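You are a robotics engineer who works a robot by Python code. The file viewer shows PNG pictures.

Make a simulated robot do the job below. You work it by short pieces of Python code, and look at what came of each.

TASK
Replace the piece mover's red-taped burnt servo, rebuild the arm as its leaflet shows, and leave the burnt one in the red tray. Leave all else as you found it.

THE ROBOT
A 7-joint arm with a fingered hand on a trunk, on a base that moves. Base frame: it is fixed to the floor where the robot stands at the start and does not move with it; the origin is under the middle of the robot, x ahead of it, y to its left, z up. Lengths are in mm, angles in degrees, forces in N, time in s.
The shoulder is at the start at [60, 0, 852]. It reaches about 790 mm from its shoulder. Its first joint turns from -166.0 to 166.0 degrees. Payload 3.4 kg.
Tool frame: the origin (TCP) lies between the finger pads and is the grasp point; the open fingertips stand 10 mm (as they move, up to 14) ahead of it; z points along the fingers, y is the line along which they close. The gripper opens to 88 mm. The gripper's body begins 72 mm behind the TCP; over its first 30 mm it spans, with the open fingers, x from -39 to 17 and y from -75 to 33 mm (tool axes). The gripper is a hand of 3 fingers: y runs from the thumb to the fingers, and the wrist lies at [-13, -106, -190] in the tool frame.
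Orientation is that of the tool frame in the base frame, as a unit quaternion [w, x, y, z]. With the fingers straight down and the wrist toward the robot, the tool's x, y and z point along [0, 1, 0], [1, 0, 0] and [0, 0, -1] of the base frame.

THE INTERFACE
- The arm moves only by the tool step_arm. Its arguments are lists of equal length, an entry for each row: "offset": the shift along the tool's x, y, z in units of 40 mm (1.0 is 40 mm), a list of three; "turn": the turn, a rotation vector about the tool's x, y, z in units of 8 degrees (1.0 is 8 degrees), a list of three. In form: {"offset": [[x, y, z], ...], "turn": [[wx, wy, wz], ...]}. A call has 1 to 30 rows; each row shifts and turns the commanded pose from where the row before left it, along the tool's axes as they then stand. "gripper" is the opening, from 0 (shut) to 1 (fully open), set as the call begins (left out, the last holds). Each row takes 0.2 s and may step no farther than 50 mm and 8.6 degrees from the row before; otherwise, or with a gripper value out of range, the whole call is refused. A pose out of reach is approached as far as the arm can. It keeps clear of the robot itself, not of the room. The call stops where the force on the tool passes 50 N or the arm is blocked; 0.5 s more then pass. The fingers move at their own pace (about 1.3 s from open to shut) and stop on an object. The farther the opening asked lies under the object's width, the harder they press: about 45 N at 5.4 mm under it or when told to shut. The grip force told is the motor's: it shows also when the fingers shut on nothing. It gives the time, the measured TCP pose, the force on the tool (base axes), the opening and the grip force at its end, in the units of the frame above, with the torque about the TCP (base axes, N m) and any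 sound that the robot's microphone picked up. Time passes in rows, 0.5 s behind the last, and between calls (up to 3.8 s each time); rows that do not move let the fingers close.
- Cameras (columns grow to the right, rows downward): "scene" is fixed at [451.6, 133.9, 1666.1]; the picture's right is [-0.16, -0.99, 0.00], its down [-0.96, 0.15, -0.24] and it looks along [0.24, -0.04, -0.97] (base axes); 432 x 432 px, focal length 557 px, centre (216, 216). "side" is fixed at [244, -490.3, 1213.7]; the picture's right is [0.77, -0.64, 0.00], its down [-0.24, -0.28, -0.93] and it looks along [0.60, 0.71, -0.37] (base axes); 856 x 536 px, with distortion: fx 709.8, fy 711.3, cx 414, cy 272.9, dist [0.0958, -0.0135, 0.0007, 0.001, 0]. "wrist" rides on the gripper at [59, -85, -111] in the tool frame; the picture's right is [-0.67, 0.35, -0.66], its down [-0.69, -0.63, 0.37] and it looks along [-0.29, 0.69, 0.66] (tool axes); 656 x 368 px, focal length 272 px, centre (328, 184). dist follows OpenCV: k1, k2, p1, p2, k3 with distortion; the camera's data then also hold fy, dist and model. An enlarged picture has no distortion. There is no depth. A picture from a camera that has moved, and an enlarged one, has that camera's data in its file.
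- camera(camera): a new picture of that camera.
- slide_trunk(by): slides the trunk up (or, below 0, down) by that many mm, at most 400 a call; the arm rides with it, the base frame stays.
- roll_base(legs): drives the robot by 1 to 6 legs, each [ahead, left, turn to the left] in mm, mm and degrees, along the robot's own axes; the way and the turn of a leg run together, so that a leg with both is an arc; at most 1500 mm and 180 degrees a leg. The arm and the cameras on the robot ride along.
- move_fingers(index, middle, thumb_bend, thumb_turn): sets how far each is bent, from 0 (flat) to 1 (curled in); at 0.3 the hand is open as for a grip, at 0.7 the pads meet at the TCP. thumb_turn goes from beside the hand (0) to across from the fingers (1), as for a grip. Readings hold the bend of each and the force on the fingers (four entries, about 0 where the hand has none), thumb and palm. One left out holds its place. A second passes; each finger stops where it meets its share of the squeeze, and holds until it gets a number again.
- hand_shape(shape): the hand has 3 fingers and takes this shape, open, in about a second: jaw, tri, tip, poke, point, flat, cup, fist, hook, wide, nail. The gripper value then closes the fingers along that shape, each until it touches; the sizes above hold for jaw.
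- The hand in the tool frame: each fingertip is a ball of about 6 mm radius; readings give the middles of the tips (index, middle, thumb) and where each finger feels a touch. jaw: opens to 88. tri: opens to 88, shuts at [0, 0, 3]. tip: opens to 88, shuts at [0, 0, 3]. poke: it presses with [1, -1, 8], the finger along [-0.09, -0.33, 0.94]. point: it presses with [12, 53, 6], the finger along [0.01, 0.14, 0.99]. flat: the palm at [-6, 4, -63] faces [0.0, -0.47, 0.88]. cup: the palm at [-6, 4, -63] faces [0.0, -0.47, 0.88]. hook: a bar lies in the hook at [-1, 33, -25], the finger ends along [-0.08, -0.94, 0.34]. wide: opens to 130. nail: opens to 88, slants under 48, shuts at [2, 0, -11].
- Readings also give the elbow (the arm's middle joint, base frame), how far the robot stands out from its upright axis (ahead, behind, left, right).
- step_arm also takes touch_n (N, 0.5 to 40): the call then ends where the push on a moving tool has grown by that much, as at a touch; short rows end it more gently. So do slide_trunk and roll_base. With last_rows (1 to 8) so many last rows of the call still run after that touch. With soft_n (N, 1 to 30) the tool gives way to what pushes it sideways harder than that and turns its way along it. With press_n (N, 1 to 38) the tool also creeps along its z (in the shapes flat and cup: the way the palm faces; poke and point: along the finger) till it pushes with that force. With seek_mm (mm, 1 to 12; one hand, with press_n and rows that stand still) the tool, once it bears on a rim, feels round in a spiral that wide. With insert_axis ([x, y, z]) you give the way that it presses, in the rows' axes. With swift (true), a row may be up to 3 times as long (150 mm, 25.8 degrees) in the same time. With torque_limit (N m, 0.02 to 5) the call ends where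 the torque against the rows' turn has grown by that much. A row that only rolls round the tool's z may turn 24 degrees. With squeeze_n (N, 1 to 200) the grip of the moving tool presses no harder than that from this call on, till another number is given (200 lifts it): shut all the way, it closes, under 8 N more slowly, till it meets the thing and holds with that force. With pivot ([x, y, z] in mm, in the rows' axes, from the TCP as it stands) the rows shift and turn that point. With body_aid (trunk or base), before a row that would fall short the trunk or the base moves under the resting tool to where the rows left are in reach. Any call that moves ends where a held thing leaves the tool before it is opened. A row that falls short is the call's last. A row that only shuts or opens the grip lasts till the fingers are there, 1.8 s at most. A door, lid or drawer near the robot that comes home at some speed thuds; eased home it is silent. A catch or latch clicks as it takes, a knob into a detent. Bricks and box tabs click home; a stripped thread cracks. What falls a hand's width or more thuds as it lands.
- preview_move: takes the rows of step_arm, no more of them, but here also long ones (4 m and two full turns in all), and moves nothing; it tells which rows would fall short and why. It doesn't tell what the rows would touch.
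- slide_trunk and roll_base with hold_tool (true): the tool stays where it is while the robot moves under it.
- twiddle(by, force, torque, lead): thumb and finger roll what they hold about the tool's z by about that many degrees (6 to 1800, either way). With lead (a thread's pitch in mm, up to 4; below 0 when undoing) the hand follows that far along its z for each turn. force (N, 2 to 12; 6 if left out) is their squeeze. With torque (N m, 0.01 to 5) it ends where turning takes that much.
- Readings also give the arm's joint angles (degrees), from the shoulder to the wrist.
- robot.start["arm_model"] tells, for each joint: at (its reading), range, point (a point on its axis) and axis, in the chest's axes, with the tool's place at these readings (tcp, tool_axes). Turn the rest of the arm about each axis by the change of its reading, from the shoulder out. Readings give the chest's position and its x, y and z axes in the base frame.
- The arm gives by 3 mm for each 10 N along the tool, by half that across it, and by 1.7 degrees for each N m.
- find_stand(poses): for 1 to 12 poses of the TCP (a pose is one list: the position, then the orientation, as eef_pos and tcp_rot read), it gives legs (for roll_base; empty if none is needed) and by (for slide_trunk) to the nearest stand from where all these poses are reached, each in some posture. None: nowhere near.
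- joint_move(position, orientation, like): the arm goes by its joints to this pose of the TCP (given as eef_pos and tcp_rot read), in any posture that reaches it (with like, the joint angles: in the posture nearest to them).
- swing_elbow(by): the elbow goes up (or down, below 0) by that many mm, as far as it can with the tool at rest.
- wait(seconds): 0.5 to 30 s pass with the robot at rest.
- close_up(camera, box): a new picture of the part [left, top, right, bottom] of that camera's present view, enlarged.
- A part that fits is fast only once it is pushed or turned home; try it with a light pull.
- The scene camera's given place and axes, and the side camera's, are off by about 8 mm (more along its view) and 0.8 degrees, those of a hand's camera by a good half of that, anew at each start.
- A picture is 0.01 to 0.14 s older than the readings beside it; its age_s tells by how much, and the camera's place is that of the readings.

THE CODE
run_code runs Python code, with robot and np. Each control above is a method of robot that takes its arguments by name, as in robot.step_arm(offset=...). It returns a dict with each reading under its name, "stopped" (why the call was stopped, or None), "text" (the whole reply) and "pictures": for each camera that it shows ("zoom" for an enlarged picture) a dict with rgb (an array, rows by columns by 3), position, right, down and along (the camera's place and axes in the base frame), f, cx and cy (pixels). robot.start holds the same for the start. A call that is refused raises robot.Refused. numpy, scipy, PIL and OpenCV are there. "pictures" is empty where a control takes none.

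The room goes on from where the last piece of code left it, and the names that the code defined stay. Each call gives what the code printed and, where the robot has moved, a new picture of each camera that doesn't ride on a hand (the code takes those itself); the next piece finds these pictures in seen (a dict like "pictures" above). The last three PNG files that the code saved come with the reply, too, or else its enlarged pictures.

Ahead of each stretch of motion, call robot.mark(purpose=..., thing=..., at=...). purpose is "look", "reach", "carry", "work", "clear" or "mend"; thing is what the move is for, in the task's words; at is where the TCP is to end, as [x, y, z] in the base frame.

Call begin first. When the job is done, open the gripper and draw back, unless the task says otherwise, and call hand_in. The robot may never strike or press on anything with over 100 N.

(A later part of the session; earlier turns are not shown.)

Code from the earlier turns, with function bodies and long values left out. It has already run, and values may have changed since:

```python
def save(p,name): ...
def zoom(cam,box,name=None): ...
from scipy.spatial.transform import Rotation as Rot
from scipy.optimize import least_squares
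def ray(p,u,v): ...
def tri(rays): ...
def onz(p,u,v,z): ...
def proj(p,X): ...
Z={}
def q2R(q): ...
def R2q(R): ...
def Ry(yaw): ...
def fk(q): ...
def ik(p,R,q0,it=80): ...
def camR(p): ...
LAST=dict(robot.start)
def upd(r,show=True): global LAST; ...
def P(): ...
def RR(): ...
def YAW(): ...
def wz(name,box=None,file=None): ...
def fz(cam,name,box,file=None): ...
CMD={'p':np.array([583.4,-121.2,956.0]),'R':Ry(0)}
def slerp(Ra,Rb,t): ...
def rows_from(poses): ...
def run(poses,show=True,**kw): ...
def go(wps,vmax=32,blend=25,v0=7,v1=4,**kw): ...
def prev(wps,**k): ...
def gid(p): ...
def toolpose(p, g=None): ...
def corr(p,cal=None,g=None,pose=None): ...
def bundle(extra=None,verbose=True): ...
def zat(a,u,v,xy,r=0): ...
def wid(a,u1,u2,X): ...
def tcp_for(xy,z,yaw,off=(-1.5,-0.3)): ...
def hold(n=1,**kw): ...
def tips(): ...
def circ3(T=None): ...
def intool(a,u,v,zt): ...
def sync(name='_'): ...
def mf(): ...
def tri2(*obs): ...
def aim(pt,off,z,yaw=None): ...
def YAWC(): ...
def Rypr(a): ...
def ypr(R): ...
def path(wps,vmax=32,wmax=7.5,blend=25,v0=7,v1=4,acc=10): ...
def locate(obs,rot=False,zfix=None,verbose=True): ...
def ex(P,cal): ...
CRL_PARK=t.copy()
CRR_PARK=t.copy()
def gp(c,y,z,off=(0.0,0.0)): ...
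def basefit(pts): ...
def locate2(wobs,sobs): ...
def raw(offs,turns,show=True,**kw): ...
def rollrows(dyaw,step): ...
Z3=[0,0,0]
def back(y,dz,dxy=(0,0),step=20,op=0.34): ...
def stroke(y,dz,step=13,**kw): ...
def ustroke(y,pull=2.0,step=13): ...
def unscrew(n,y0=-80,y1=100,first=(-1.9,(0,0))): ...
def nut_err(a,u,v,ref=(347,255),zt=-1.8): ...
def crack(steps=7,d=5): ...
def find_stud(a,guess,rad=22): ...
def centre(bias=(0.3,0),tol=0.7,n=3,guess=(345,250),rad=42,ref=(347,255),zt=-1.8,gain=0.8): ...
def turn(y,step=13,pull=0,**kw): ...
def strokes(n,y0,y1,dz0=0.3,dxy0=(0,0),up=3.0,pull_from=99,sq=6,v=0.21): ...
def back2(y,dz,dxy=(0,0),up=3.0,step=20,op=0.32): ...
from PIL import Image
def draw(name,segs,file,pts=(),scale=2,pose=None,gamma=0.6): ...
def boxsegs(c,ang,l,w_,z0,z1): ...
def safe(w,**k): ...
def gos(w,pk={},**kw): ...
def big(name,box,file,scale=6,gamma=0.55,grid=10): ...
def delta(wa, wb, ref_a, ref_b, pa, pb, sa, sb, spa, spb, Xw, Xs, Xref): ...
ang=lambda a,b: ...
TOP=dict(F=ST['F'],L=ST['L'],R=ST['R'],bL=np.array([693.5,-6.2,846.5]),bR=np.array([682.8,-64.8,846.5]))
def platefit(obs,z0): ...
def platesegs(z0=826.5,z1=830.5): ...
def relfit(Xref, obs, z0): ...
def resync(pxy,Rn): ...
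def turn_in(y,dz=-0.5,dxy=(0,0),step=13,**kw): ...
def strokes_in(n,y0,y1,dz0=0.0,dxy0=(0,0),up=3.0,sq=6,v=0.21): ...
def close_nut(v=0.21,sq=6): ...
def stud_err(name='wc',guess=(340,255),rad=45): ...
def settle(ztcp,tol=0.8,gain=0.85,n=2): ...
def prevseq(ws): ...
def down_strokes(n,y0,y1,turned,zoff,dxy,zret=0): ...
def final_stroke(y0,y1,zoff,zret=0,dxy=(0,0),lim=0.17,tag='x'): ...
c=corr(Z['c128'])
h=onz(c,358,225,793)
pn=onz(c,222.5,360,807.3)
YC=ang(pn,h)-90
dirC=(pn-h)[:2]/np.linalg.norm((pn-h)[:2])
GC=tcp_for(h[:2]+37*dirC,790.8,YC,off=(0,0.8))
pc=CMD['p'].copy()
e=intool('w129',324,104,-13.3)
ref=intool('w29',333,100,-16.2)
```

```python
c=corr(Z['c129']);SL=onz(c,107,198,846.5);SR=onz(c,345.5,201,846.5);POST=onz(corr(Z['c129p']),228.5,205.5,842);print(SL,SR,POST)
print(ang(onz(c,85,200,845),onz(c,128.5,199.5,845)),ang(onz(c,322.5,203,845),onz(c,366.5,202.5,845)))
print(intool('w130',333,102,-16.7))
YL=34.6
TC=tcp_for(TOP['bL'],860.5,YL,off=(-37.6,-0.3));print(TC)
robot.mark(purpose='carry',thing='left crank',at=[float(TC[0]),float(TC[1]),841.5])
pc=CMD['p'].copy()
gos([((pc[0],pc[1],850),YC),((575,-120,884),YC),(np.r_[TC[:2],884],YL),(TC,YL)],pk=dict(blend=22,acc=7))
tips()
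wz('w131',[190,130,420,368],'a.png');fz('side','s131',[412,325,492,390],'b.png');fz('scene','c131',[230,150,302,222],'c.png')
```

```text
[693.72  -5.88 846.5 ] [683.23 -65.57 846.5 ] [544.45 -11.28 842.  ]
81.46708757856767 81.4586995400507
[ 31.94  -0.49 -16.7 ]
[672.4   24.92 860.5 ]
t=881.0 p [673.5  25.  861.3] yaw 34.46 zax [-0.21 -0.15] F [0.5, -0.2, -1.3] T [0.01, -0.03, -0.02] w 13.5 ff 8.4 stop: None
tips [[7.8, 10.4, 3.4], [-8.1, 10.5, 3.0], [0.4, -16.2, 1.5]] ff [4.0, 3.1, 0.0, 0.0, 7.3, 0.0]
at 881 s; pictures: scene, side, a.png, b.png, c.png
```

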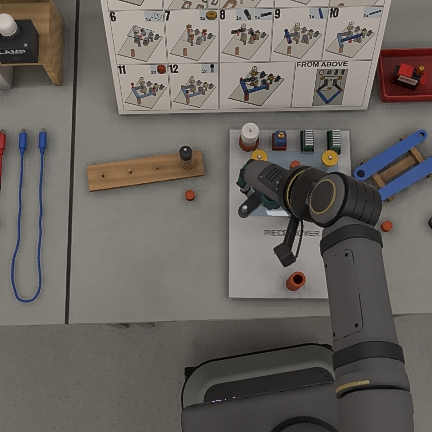

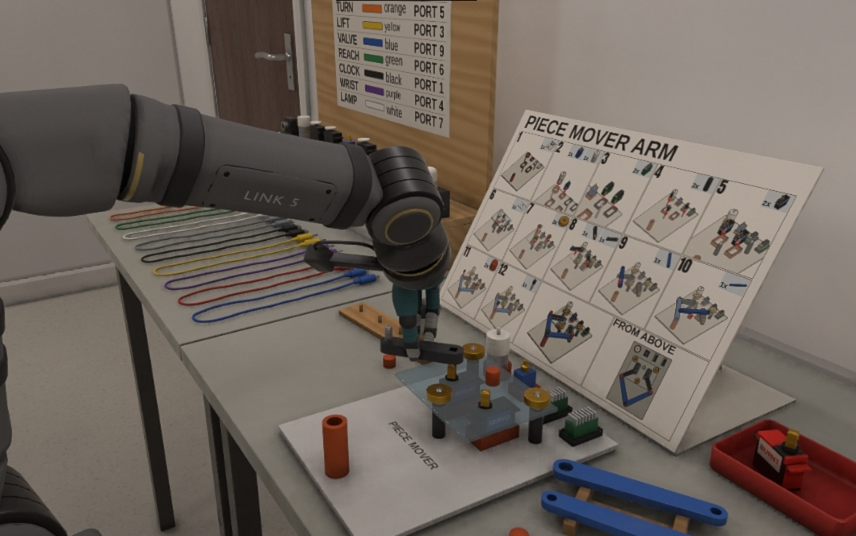

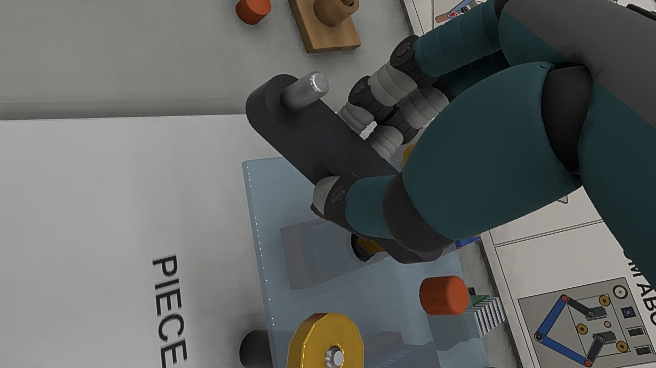

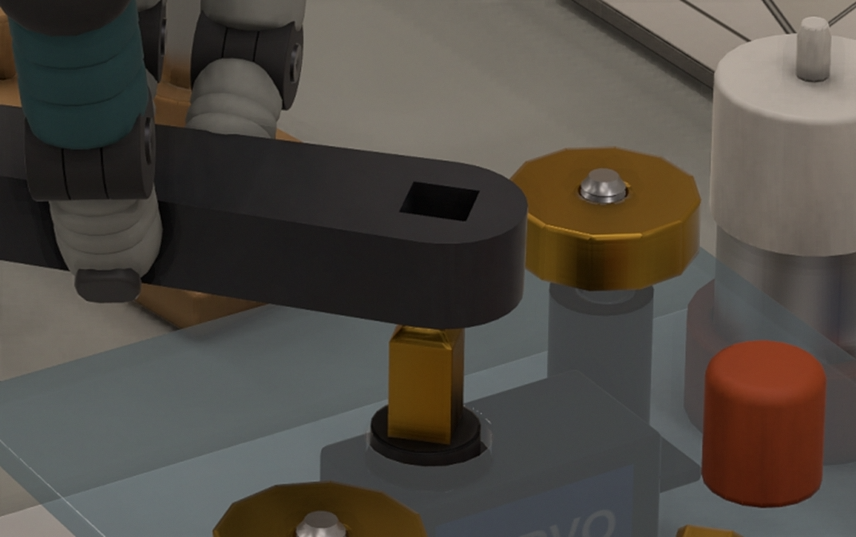

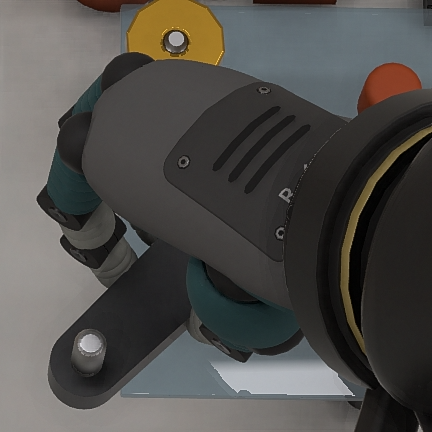

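```python
wz('w131b',[190,130,400,320])
Image.fromarray(np.hstack([big('w30',[360,230,520,350],None,5,gamma=0.45),big('w131b',[360,230,520,350],None,5,gamma=0.45)])).save('a.png')
fz('side','s131b',[370,310,490,390]);Image.fromarray(big('s131b',[60,60,760,480],None,2,grid=20)).save('b.png')
Image.fromarray(big('c131',[30,220,250,420],None,4,gamma=0.5)).save('c.png')
print(toolpose(Z['w131b'])[0])
```

```text
[673.76  25.09 861.76]
at 881 s; pictures: a.png, b.png, c.png
```

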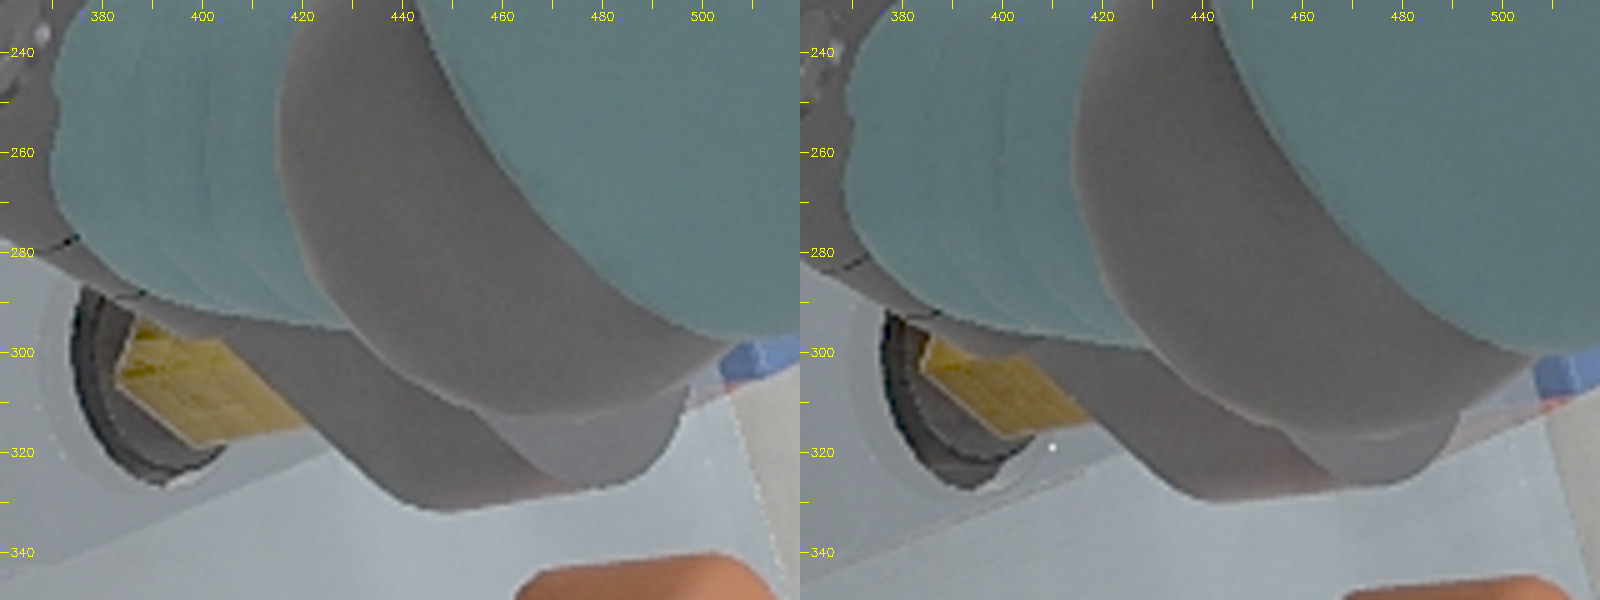

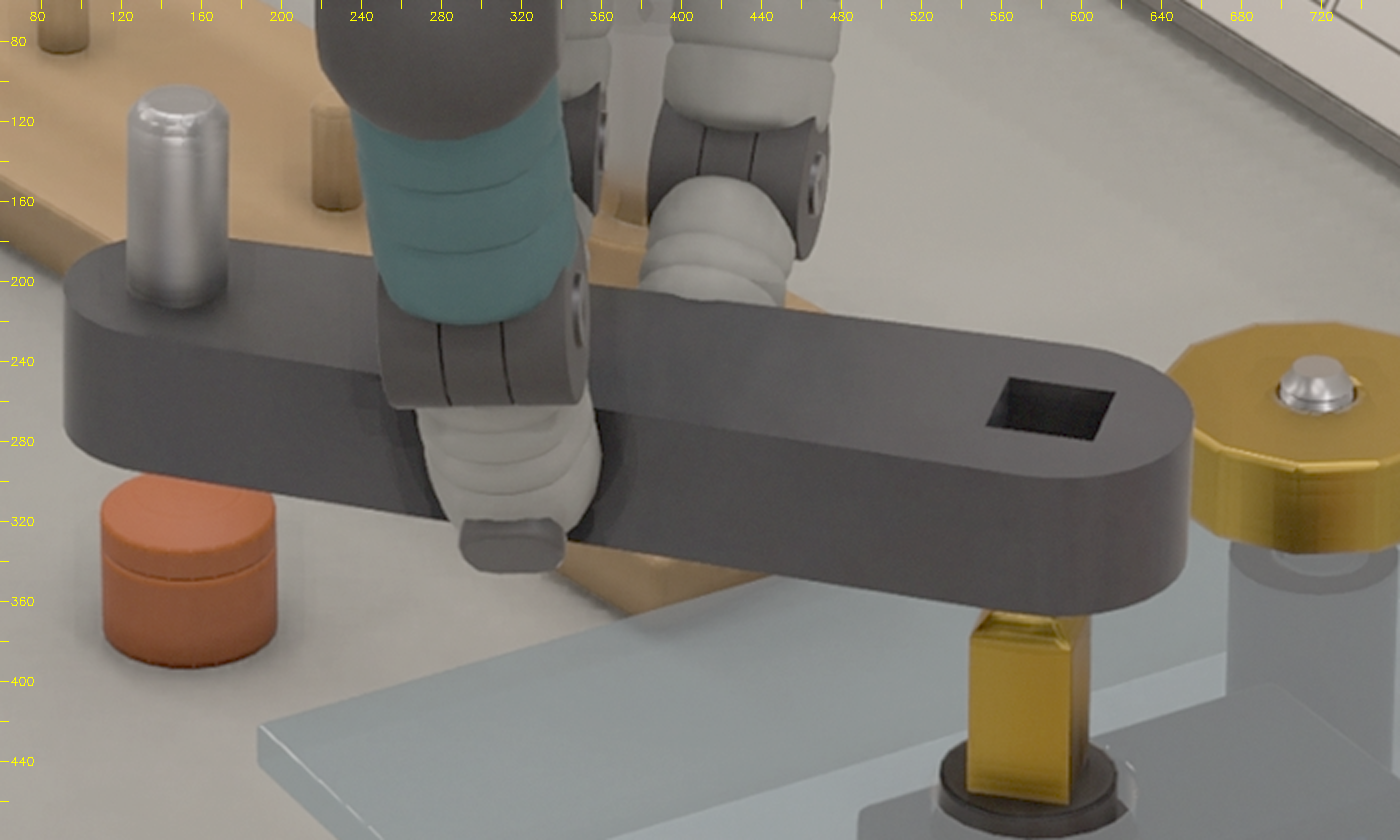

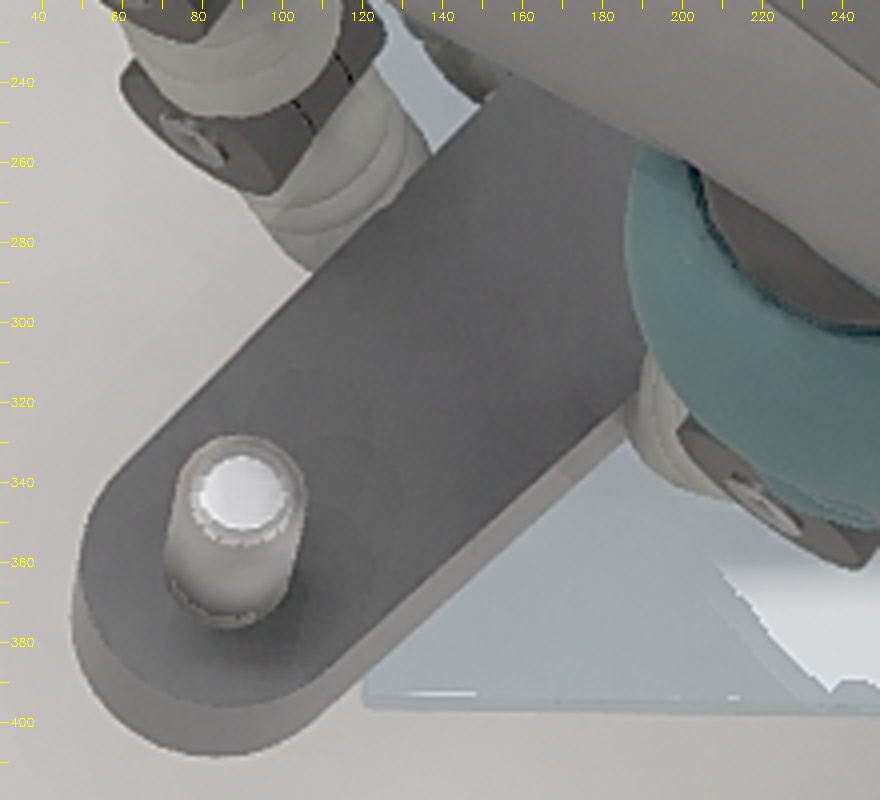

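```python
cs_=corr(Z['s131b']);cw=corr(Z['w131b']);B=np.r_[TOP['bL'][:2],831.5]
J=lambda c,X:np.array([(proj(c,np.array(X)+e)-proj(c,X)) for e in np.eye(3)]).T
def res(x):
    H=np.r_[B[:2]+x[:2],x[2]]
    r1=(proj(cs_,H)-proj(cs_,B)-(np.array([585,263.5])-[573.5,447]))/6
    r2=(J(cw,H-[0,0,12])@(H-np.r_[B[:2],865.75])-(np.array([-5.5,-2.3])-[1.1,-1.8]))/3.3
    return np.r_[r1,r2,(x[2]-863.8)/3]
s=least_squares(res,[0,0,863]);print(s.x,res(s.x))
pt,_=tri2(('s131b',149,108),('c131',90,342.5));print('pin top',pt,ang(pt,np.r_[B[:2]+s.x[:2],0]),np.linalg.norm(pt[:2]-B[:2]-s.x[:2]))
cc=corr(Z['c131']);zt=pt[2]-14.3
print(ang(onz(cc,56,339,zt),onz(cc,157,238,zt)),ang(onz(cc,113,387,zt),onz(cc,186,319,zt)))
for z in (862,863,864): print(onz(cs_,585,263.5,z)-onz(cs_,573.5,447,831.5))
```

```text
[  1.45   0.12 862.72] [-0.38  0.36  0.67 -0.1  -0.36]
pin top [655.02  50.56 880.75] 125.17685002468247 69.30015433676671
126.43506198344944 124.20852471777194
[ 3.08  1.36 30.5 ]
[ 1.8  -0.02 31.5 ]
[ 0.51 -1.4  32.5 ]
at 881 s; pictures: none, as the robot has not moved
```

```python
pc=CMD['p'].copy();Rn=CMD['R'].copy();sh=np.array([-1.5,-0.1,0])
r=run([(pc+sh+[0,0,-0.7],Rn)]+[(pc+sh+[0,0,-0.7-2.2*i],Rn) for i in range(1,12)],touch_n=2)
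tips()
wz('w132',[190,130,400,320],'a.png');fz('side','s132',[370,320,490,400],'b.png')
```

```text
t=883.5 p [670.9  26.  845.5] yaw 34.31 zax [-0.15 -0.05] F [0.5, 0.0, 0.2] T [0.0, 0.05, 0.03] w 12.9 ff 8.0 stop: stopped in row 10: the force on the tool changed by as much as was asked; the commanded pose now lies on the row's line, as far along as the tool got
STOPPED stopped in row 10: the force on the tool changed by as much as was asked; the commanded pose now lies on the row's line, as far along as the tool got
tips [[8.8, 10.1, 3.6], [-8.1, 10.5, 3.0], [0.4, -16.2, 1.5]] ff [3.6, 3.5, 0.1, 0.0, 7.0, 0.0]
at 883 s; pictures: scene, side, a.png, b.png
```

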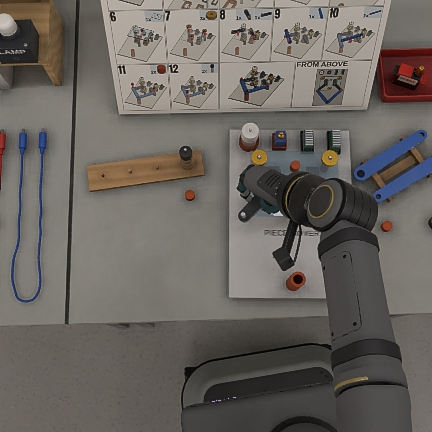

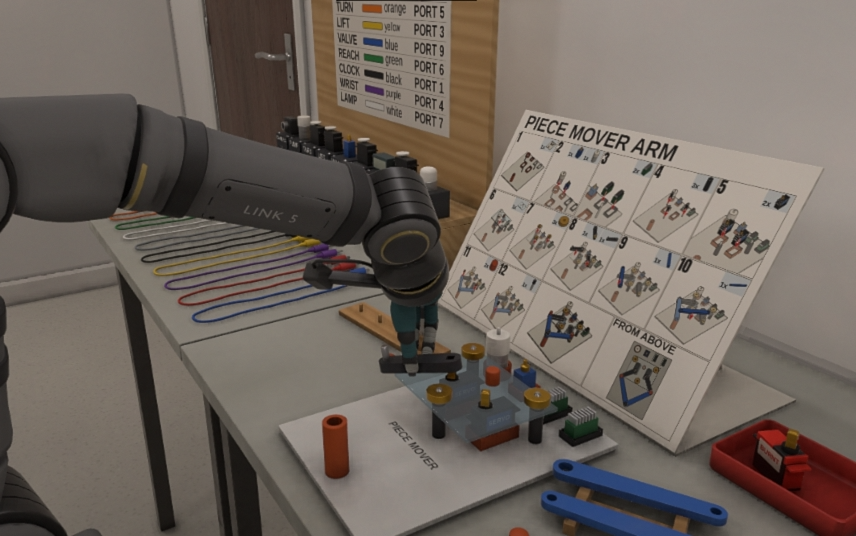

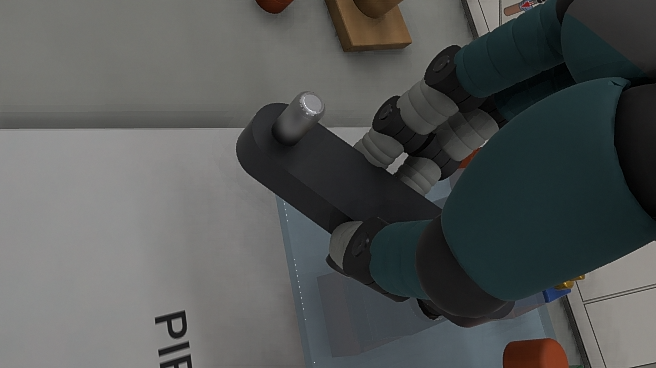

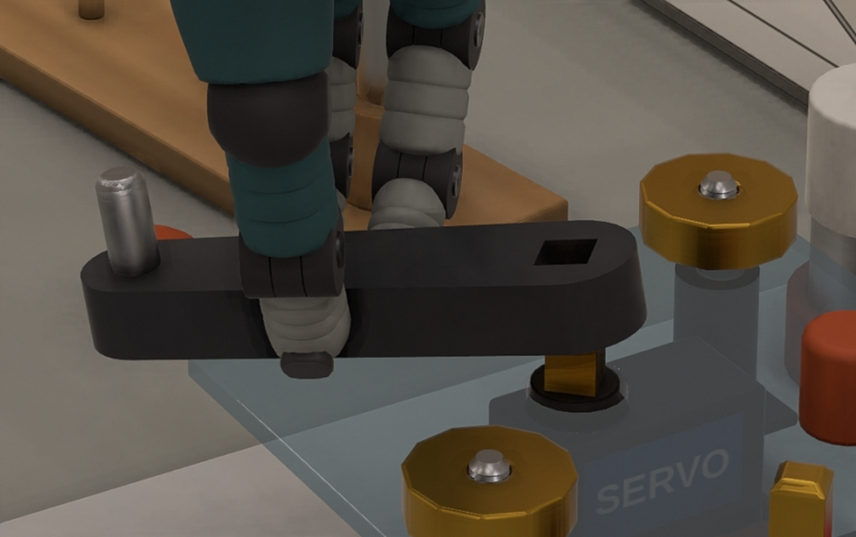

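```python
t=resync(pc+sh,Rn);print(t,CMD['p'])
robot.mark(purpose='mend',thing='left crank',at=[672.,25.,841.5])
def pivot_poses(piv,axis,deg,n):
    p,R=CMD['p'].copy(),CMD['R'].copy();out=[]
    for i in range(1,n+1):
        f=0.5-0.5*np.cos(np.pi*i/n);Q=Rot.from_rotvec(np.array(axis)*np.radians(deg*f)).as_matrix();out.append((piv+Q@(p-piv),Q@R))
    return out
piv=np.r_[(CMD['p']+CMD['R']@[-37.3,0,0])[:2],843.5]
r=run(pivot_poses(piv,CMD['R'][:,1],10.5,5)+[],squeeze_n=16)
tips();print(mf())
wz('w133',[190,130,400,320],'a.png');fz('side','s133',[370,320,490,400],'b.png')
```

```text
[671.37  25.74 845.07] [670.9   24.82 845.07]
t=884.7 p [673.   25.6 851.7] yaw 34.36 zax [-5.89  8.4 ] F [-0.4, 0.1, 0.0] T [0.0, -0.01, -0.01] w 12.0 ff 15.6 stop: None
tips [[6.4, 10.4, 2.8], [-6.8, 11.5, 3.0], [-0.8, -13.4, 2.0]] ff [7.7, 7.8, 0.1, 0.0, 15.5, 0.1]
[-0.4  0.1  0. ]
at 885 s; pictures: scene, side, a.png, b.png
```

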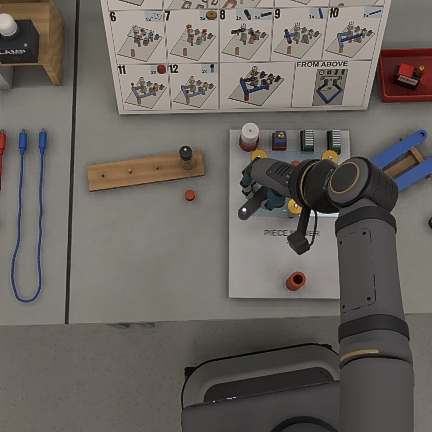

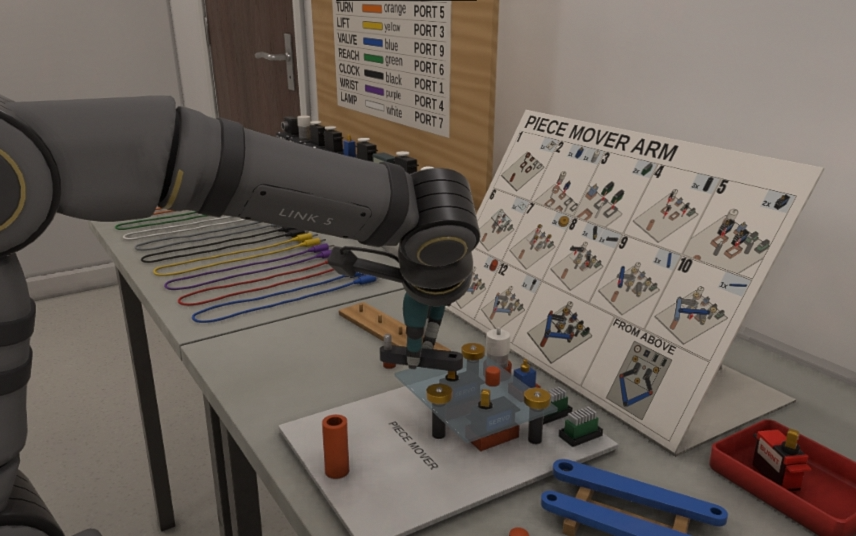

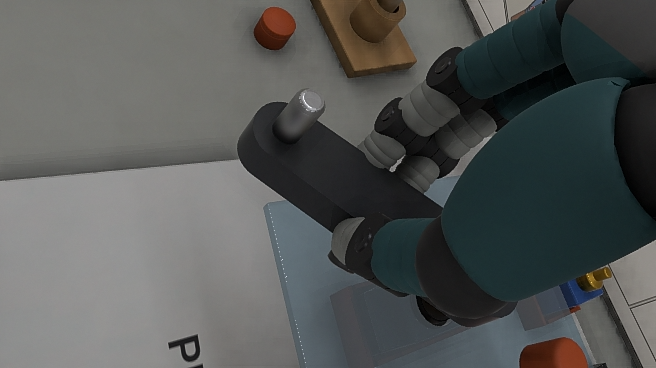

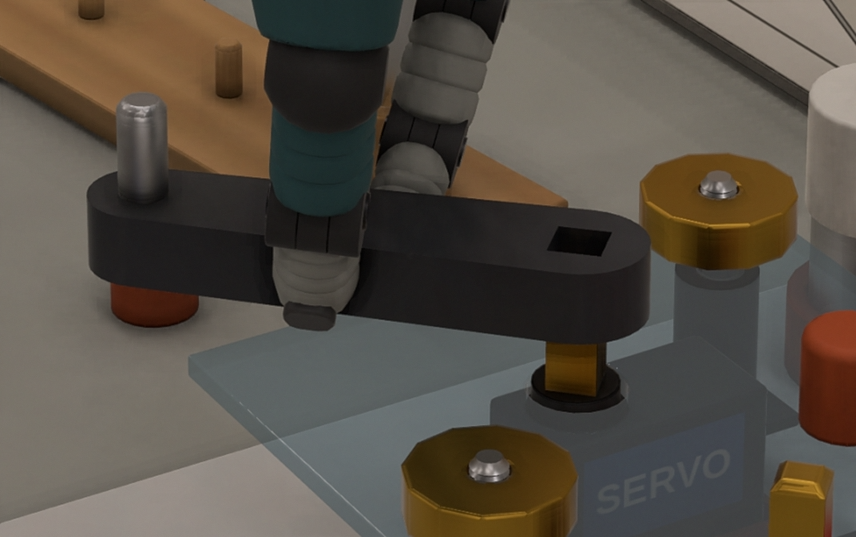

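```python
robot.mark(purpose='carry',thing='left crank',at=[672.,25.,840.5])
pc=CMD['p'].copy();Rn=Rot.from_rotvec(CMD['R'][:,1]*np.radians(1.2)).as_matrix()@CMD['R']
r=run([(pc+[0,0,-1.5*i],Rn) for i in range(1,10)],touch_n=2)
tips();print(mf())
wz('w134',[190,130,400,320],'a.png');fz('side','s134',[370,320,490,400],'b.png')
```

```text
t=887.2 p [673.   25.2 842.9] yaw 34.24 zax [-6.66  9.84] F [-1.3, -0.4, 0.2] T [-0.08, 0.06, 0.01] w 6.2 ff 16.4 stop: stopped in row 9: the force on the tool changed by as much as was asked; the commanded pose now lies on the row's line, as far along as the tool got
STOPPED stopped in row 9: the force on the tool changed by as much as was asked; the commanded pose now lies on the row's line, as far along as the tool got
tips [[7.0, 6.0, 3.1], [-8.3, 7.3, 3.6], [0.1, -11.7, 2.1]] ff [6.1, 5.3, 0.0, 0.0, 14.1, 0.0]
[-1.3 -0.4  0.2]
at 888 s; pictures: scene, side, a.png, b.png
```

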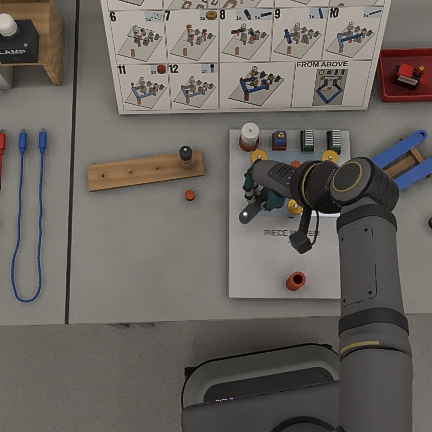

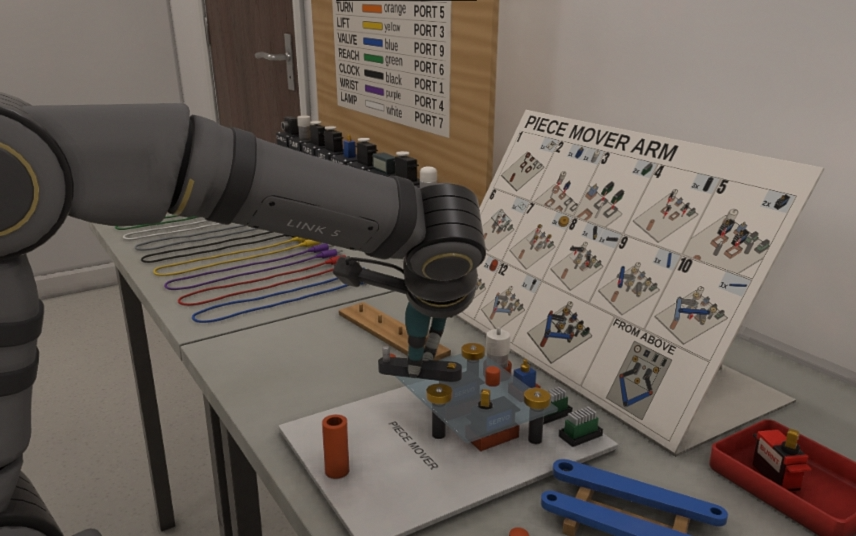

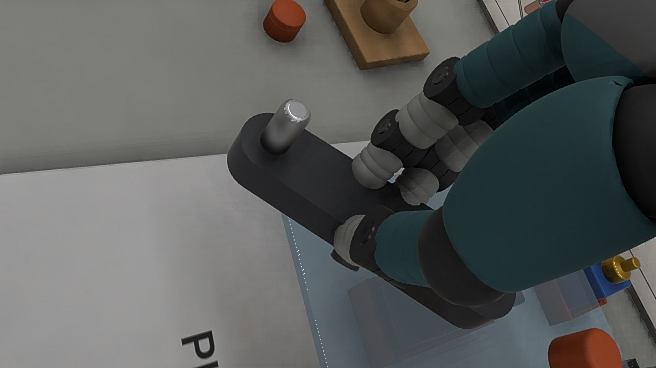

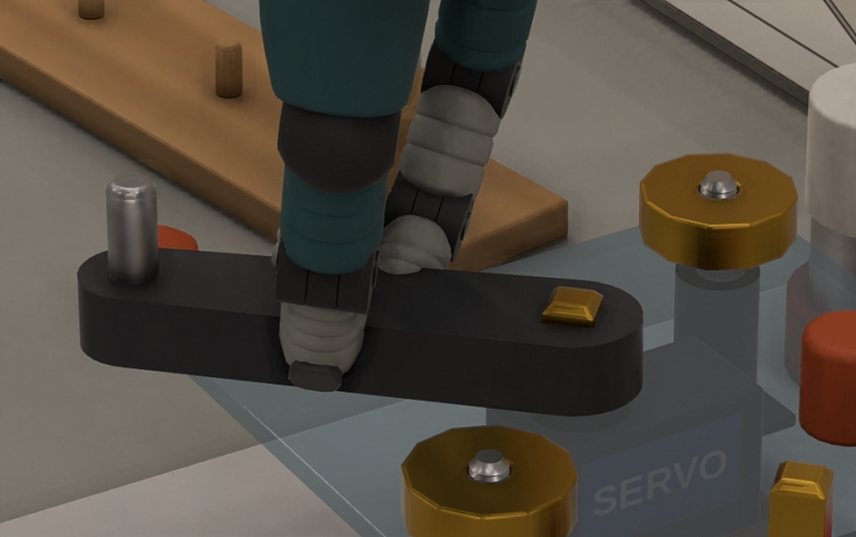

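```python
sync();print(CMD['p'],ypr(CMD['R']))
robot.mark(purpose='clear',thing='left crank',at=[672.,25.,880.])
hold(3,gripper=0.38)
fz('side','s135',[370,320,490,400],'a.png')
Image.fromarray(np.hstack([Z['s28']['rgb'],Z['s28b']['rgb']])).save('b.png')
save(Z['s32'],'c.png')
```

```text
[672.24  24.72 843.08] [34.25 11.75  0.04]
t=889.3 p [673.1  25.3 842.5] yaw 34.24 zax [-6.66  9.84] F [0.3, 1.3, 1.9] T [0.05, -0.12, -0.01] w 32.8 ff 0.1 stop: None
at 889 s; pictures: scene, side, a.png, b.png, c.png
```

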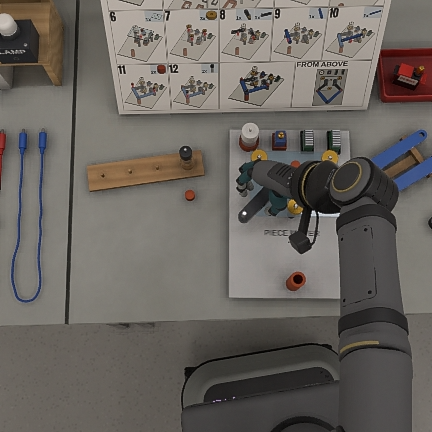

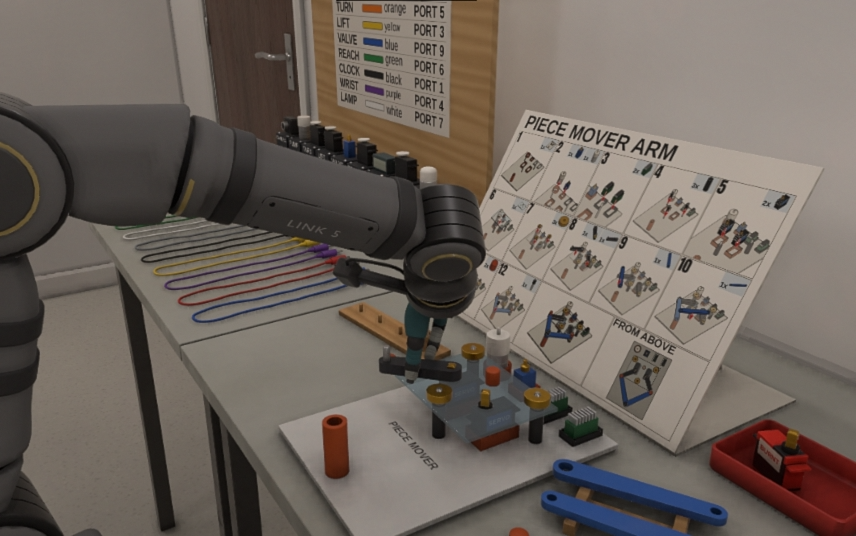

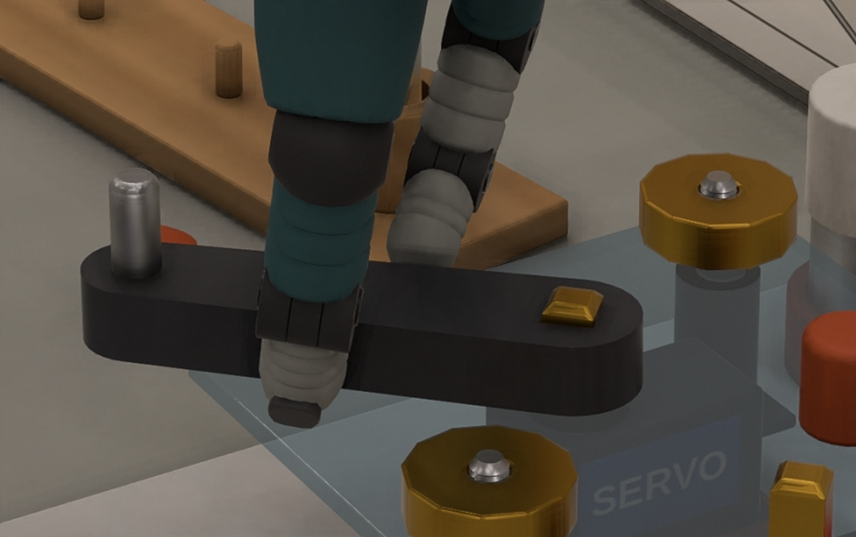

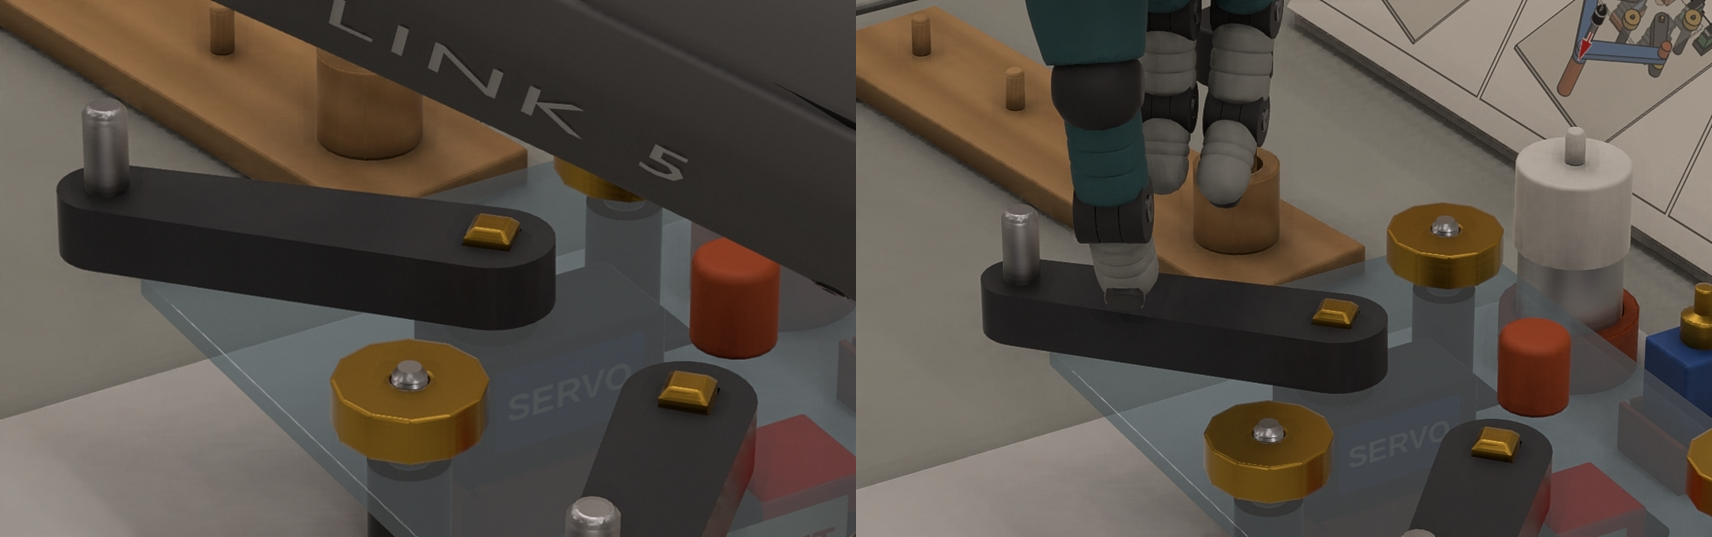

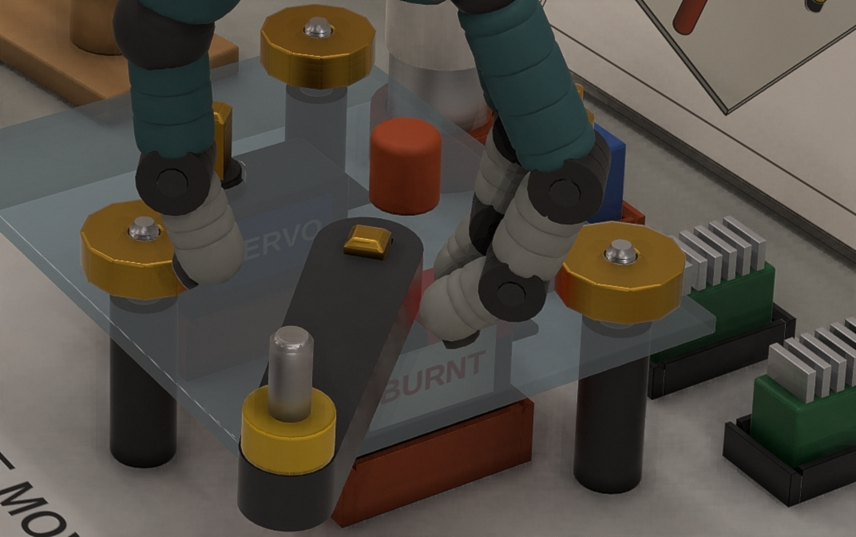

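```python
pc=CMD['p'].copy();a0=ypr(CMD['R'])
YR=-56.5;HR=CRR_PARK[:2]+39*Ry(YR)[:2,0]
GR=tcp_for(HR,790.6,YR,off=(17,0));print(HR,GR)
robot.mark(purpose='reach',thing='right crank',at=[float(a) for a in GR])
gos([((pc[0]+2,pc[1]-3,882),(a0[0],a0[1]*0.7,0)),((630,-150,885),-15),(np.r_[GR[:2],860],YR),(GR+[0,0,4],YR)],pk=dict(blend=20))
wz('w136',[190,130,400,320],'a.png');print(toolpose(Z['w136'])[0],LAST['elbow'])
fz('scene','c136',[225,160,305,240],'b.png')
fz('side','s136',[370,320,490,400],'c.png')
```

```text
[ 604.67 -260.06] [ 590.5  -269.45  790.6 ]
t=893.5 p [ 590.2 -270.4  792.5] yaw -56.17 zax [0. 0.] F [0.0, -0.5, 1.2] T [0.02, 0.02, -0.02] w 32.6 ff 0.0 stop: None
[ 589.83 -270.18  792.61] [295.2, -12.7, 1108.5]
at 893 s; pictures: scene, side, a.png, b.png, c.png
```

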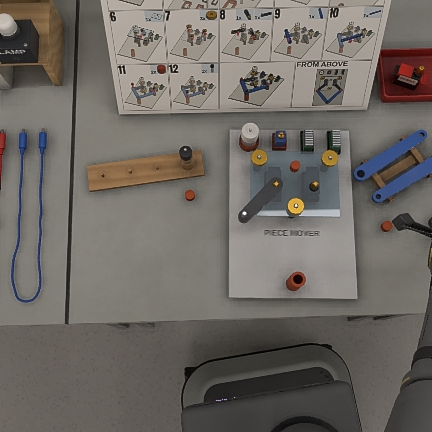

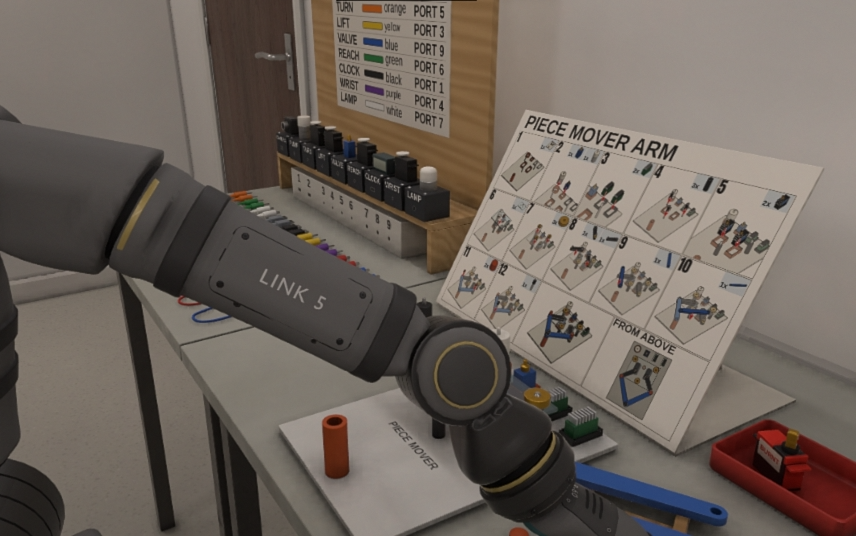

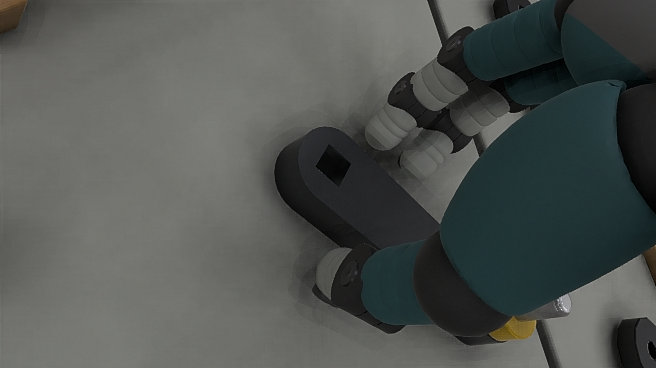

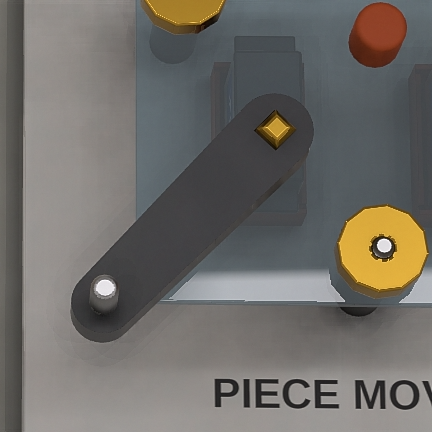

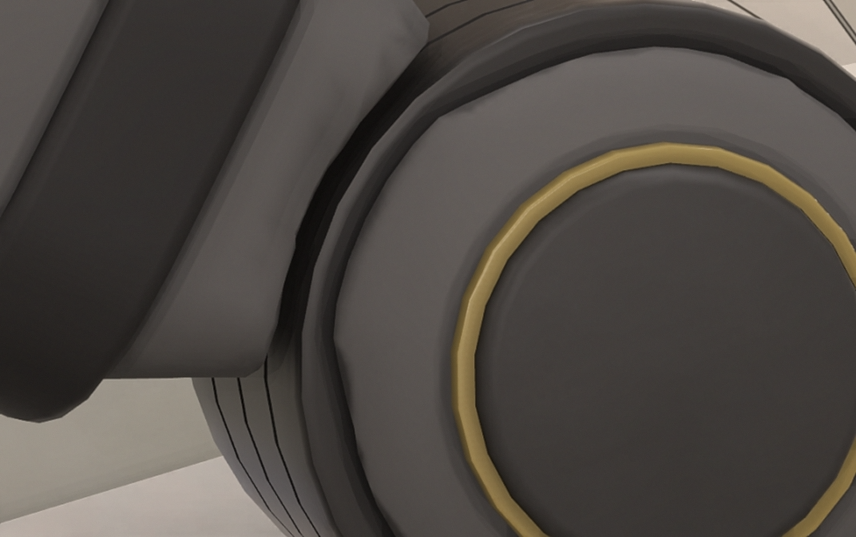

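```python
e=intool('w136',333,165,-0.4);print(e,intool('w34',275,107,-2))
raw([[0,(e[1]-0.6)*0.5/40,1.3/40],[0,(e[1]-0.6)*0.3/40,1.0/40]],[Z3]*2,show=False)
hold(4,gripper=0,squeeze_n=10);tips()
wz('w137',[190,130,400,320],'a.png');print(toolpose(Z['w137'])[0])
```

```text
[17.72 -1.55 -0.4 ] [39.42 -1.87 -2.  ]
t=895.7 p [ 589.6 -267.9  790.6] yaw -56.17 zax [0. 0.] F [0.1, -0.1, -0.1] T [0.01, 0.0, 0.03] w 12.9 ff 10.5 stop: None
tips [[7.8, 11.9, 3.7], [-6.8, 12.9, 3.4], [1.0, -12.9, 2.4]] ff [5.3, 4.4, 0.0, 0.1, 9.6, 0.0]
[ 589.87 -268.34  790.58]
at 896 s; pictures: scene, side, a.png
```

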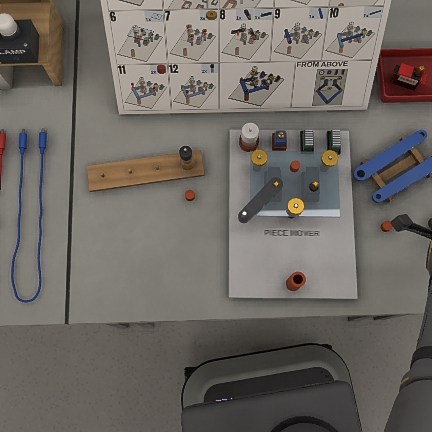

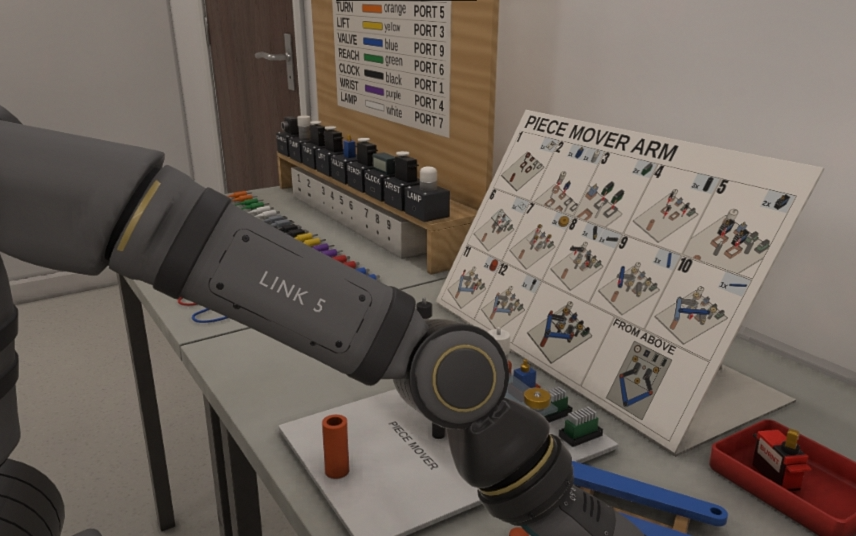

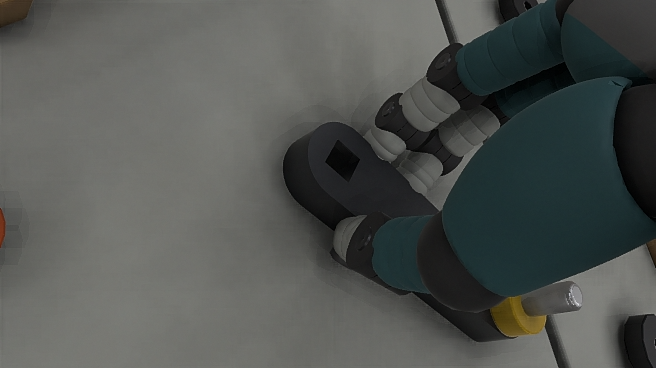

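```python
h=intool('w137',343,159.5,-2.3);print(h,[intool('w137',573,297,z) for z in (-24,-25,-26,-27)])
pn=intool('w137',573,297,-25.5);dy=np.degrees(np.arctan2(h[1]-pn[1],h[0]-pn[0]));print(dy,np.linalg.norm((h-pn)[:2]))
YR2=-55.0+np.clip(dy,-3,3)
TCR=tcp_for(SR,860.5,YR2,off=(h[0],h[1]-0.6));print(TCR,YR2)
robot.mark(purpose='carry',thing='right crank',at=[float(TCR[0]),float(TCR[1]),841.5])
pc=CMD['p'].copy()
gos([((pc[0],pc[1],850),YR),((620,-200,882),YR),(np.r_[TCR[:2],882],YR2),(TCR,YR2)],pk=dict(blend=22,acc=7))
tips()
wz('w138',[230,150,400,330],'a.png');fz('side','s138',[440,360,530,440],'b.png');fz('scene','c138',[290,160,362,232],'c.png')
```

```text
[16.81  0.55 -2.3 ] [array([-55.11,   3.64, -24.  ]), array([-53.76,   2.59, -25.  ]), array([-52.4 ,   1.54, -26.  ]), array([-51.05,   0.5 , -27.  ])]
-1.2424253740316538 69.90116659860493
[669.28 -74.95 860.5 ] -56.242425374031654
t=898.9 p [670.1 -73.8 859.2] yaw -56.17 zax [0. 0.] F [-0.4, 0.4, 0.2] T [0.01, -0.01, 0.01] w 12.9 ff 9.6 stop: None
tips [[7.3, 12.5, 4.0], [-6.8, 12.9, 3.4], [1.0, -12.9, 2.4]] ff [5.2, 4.2, 0.1, 0.0, 9.5, 0.0]
at 899 s; pictures: scene, side, a.png, b.png, c.png
```

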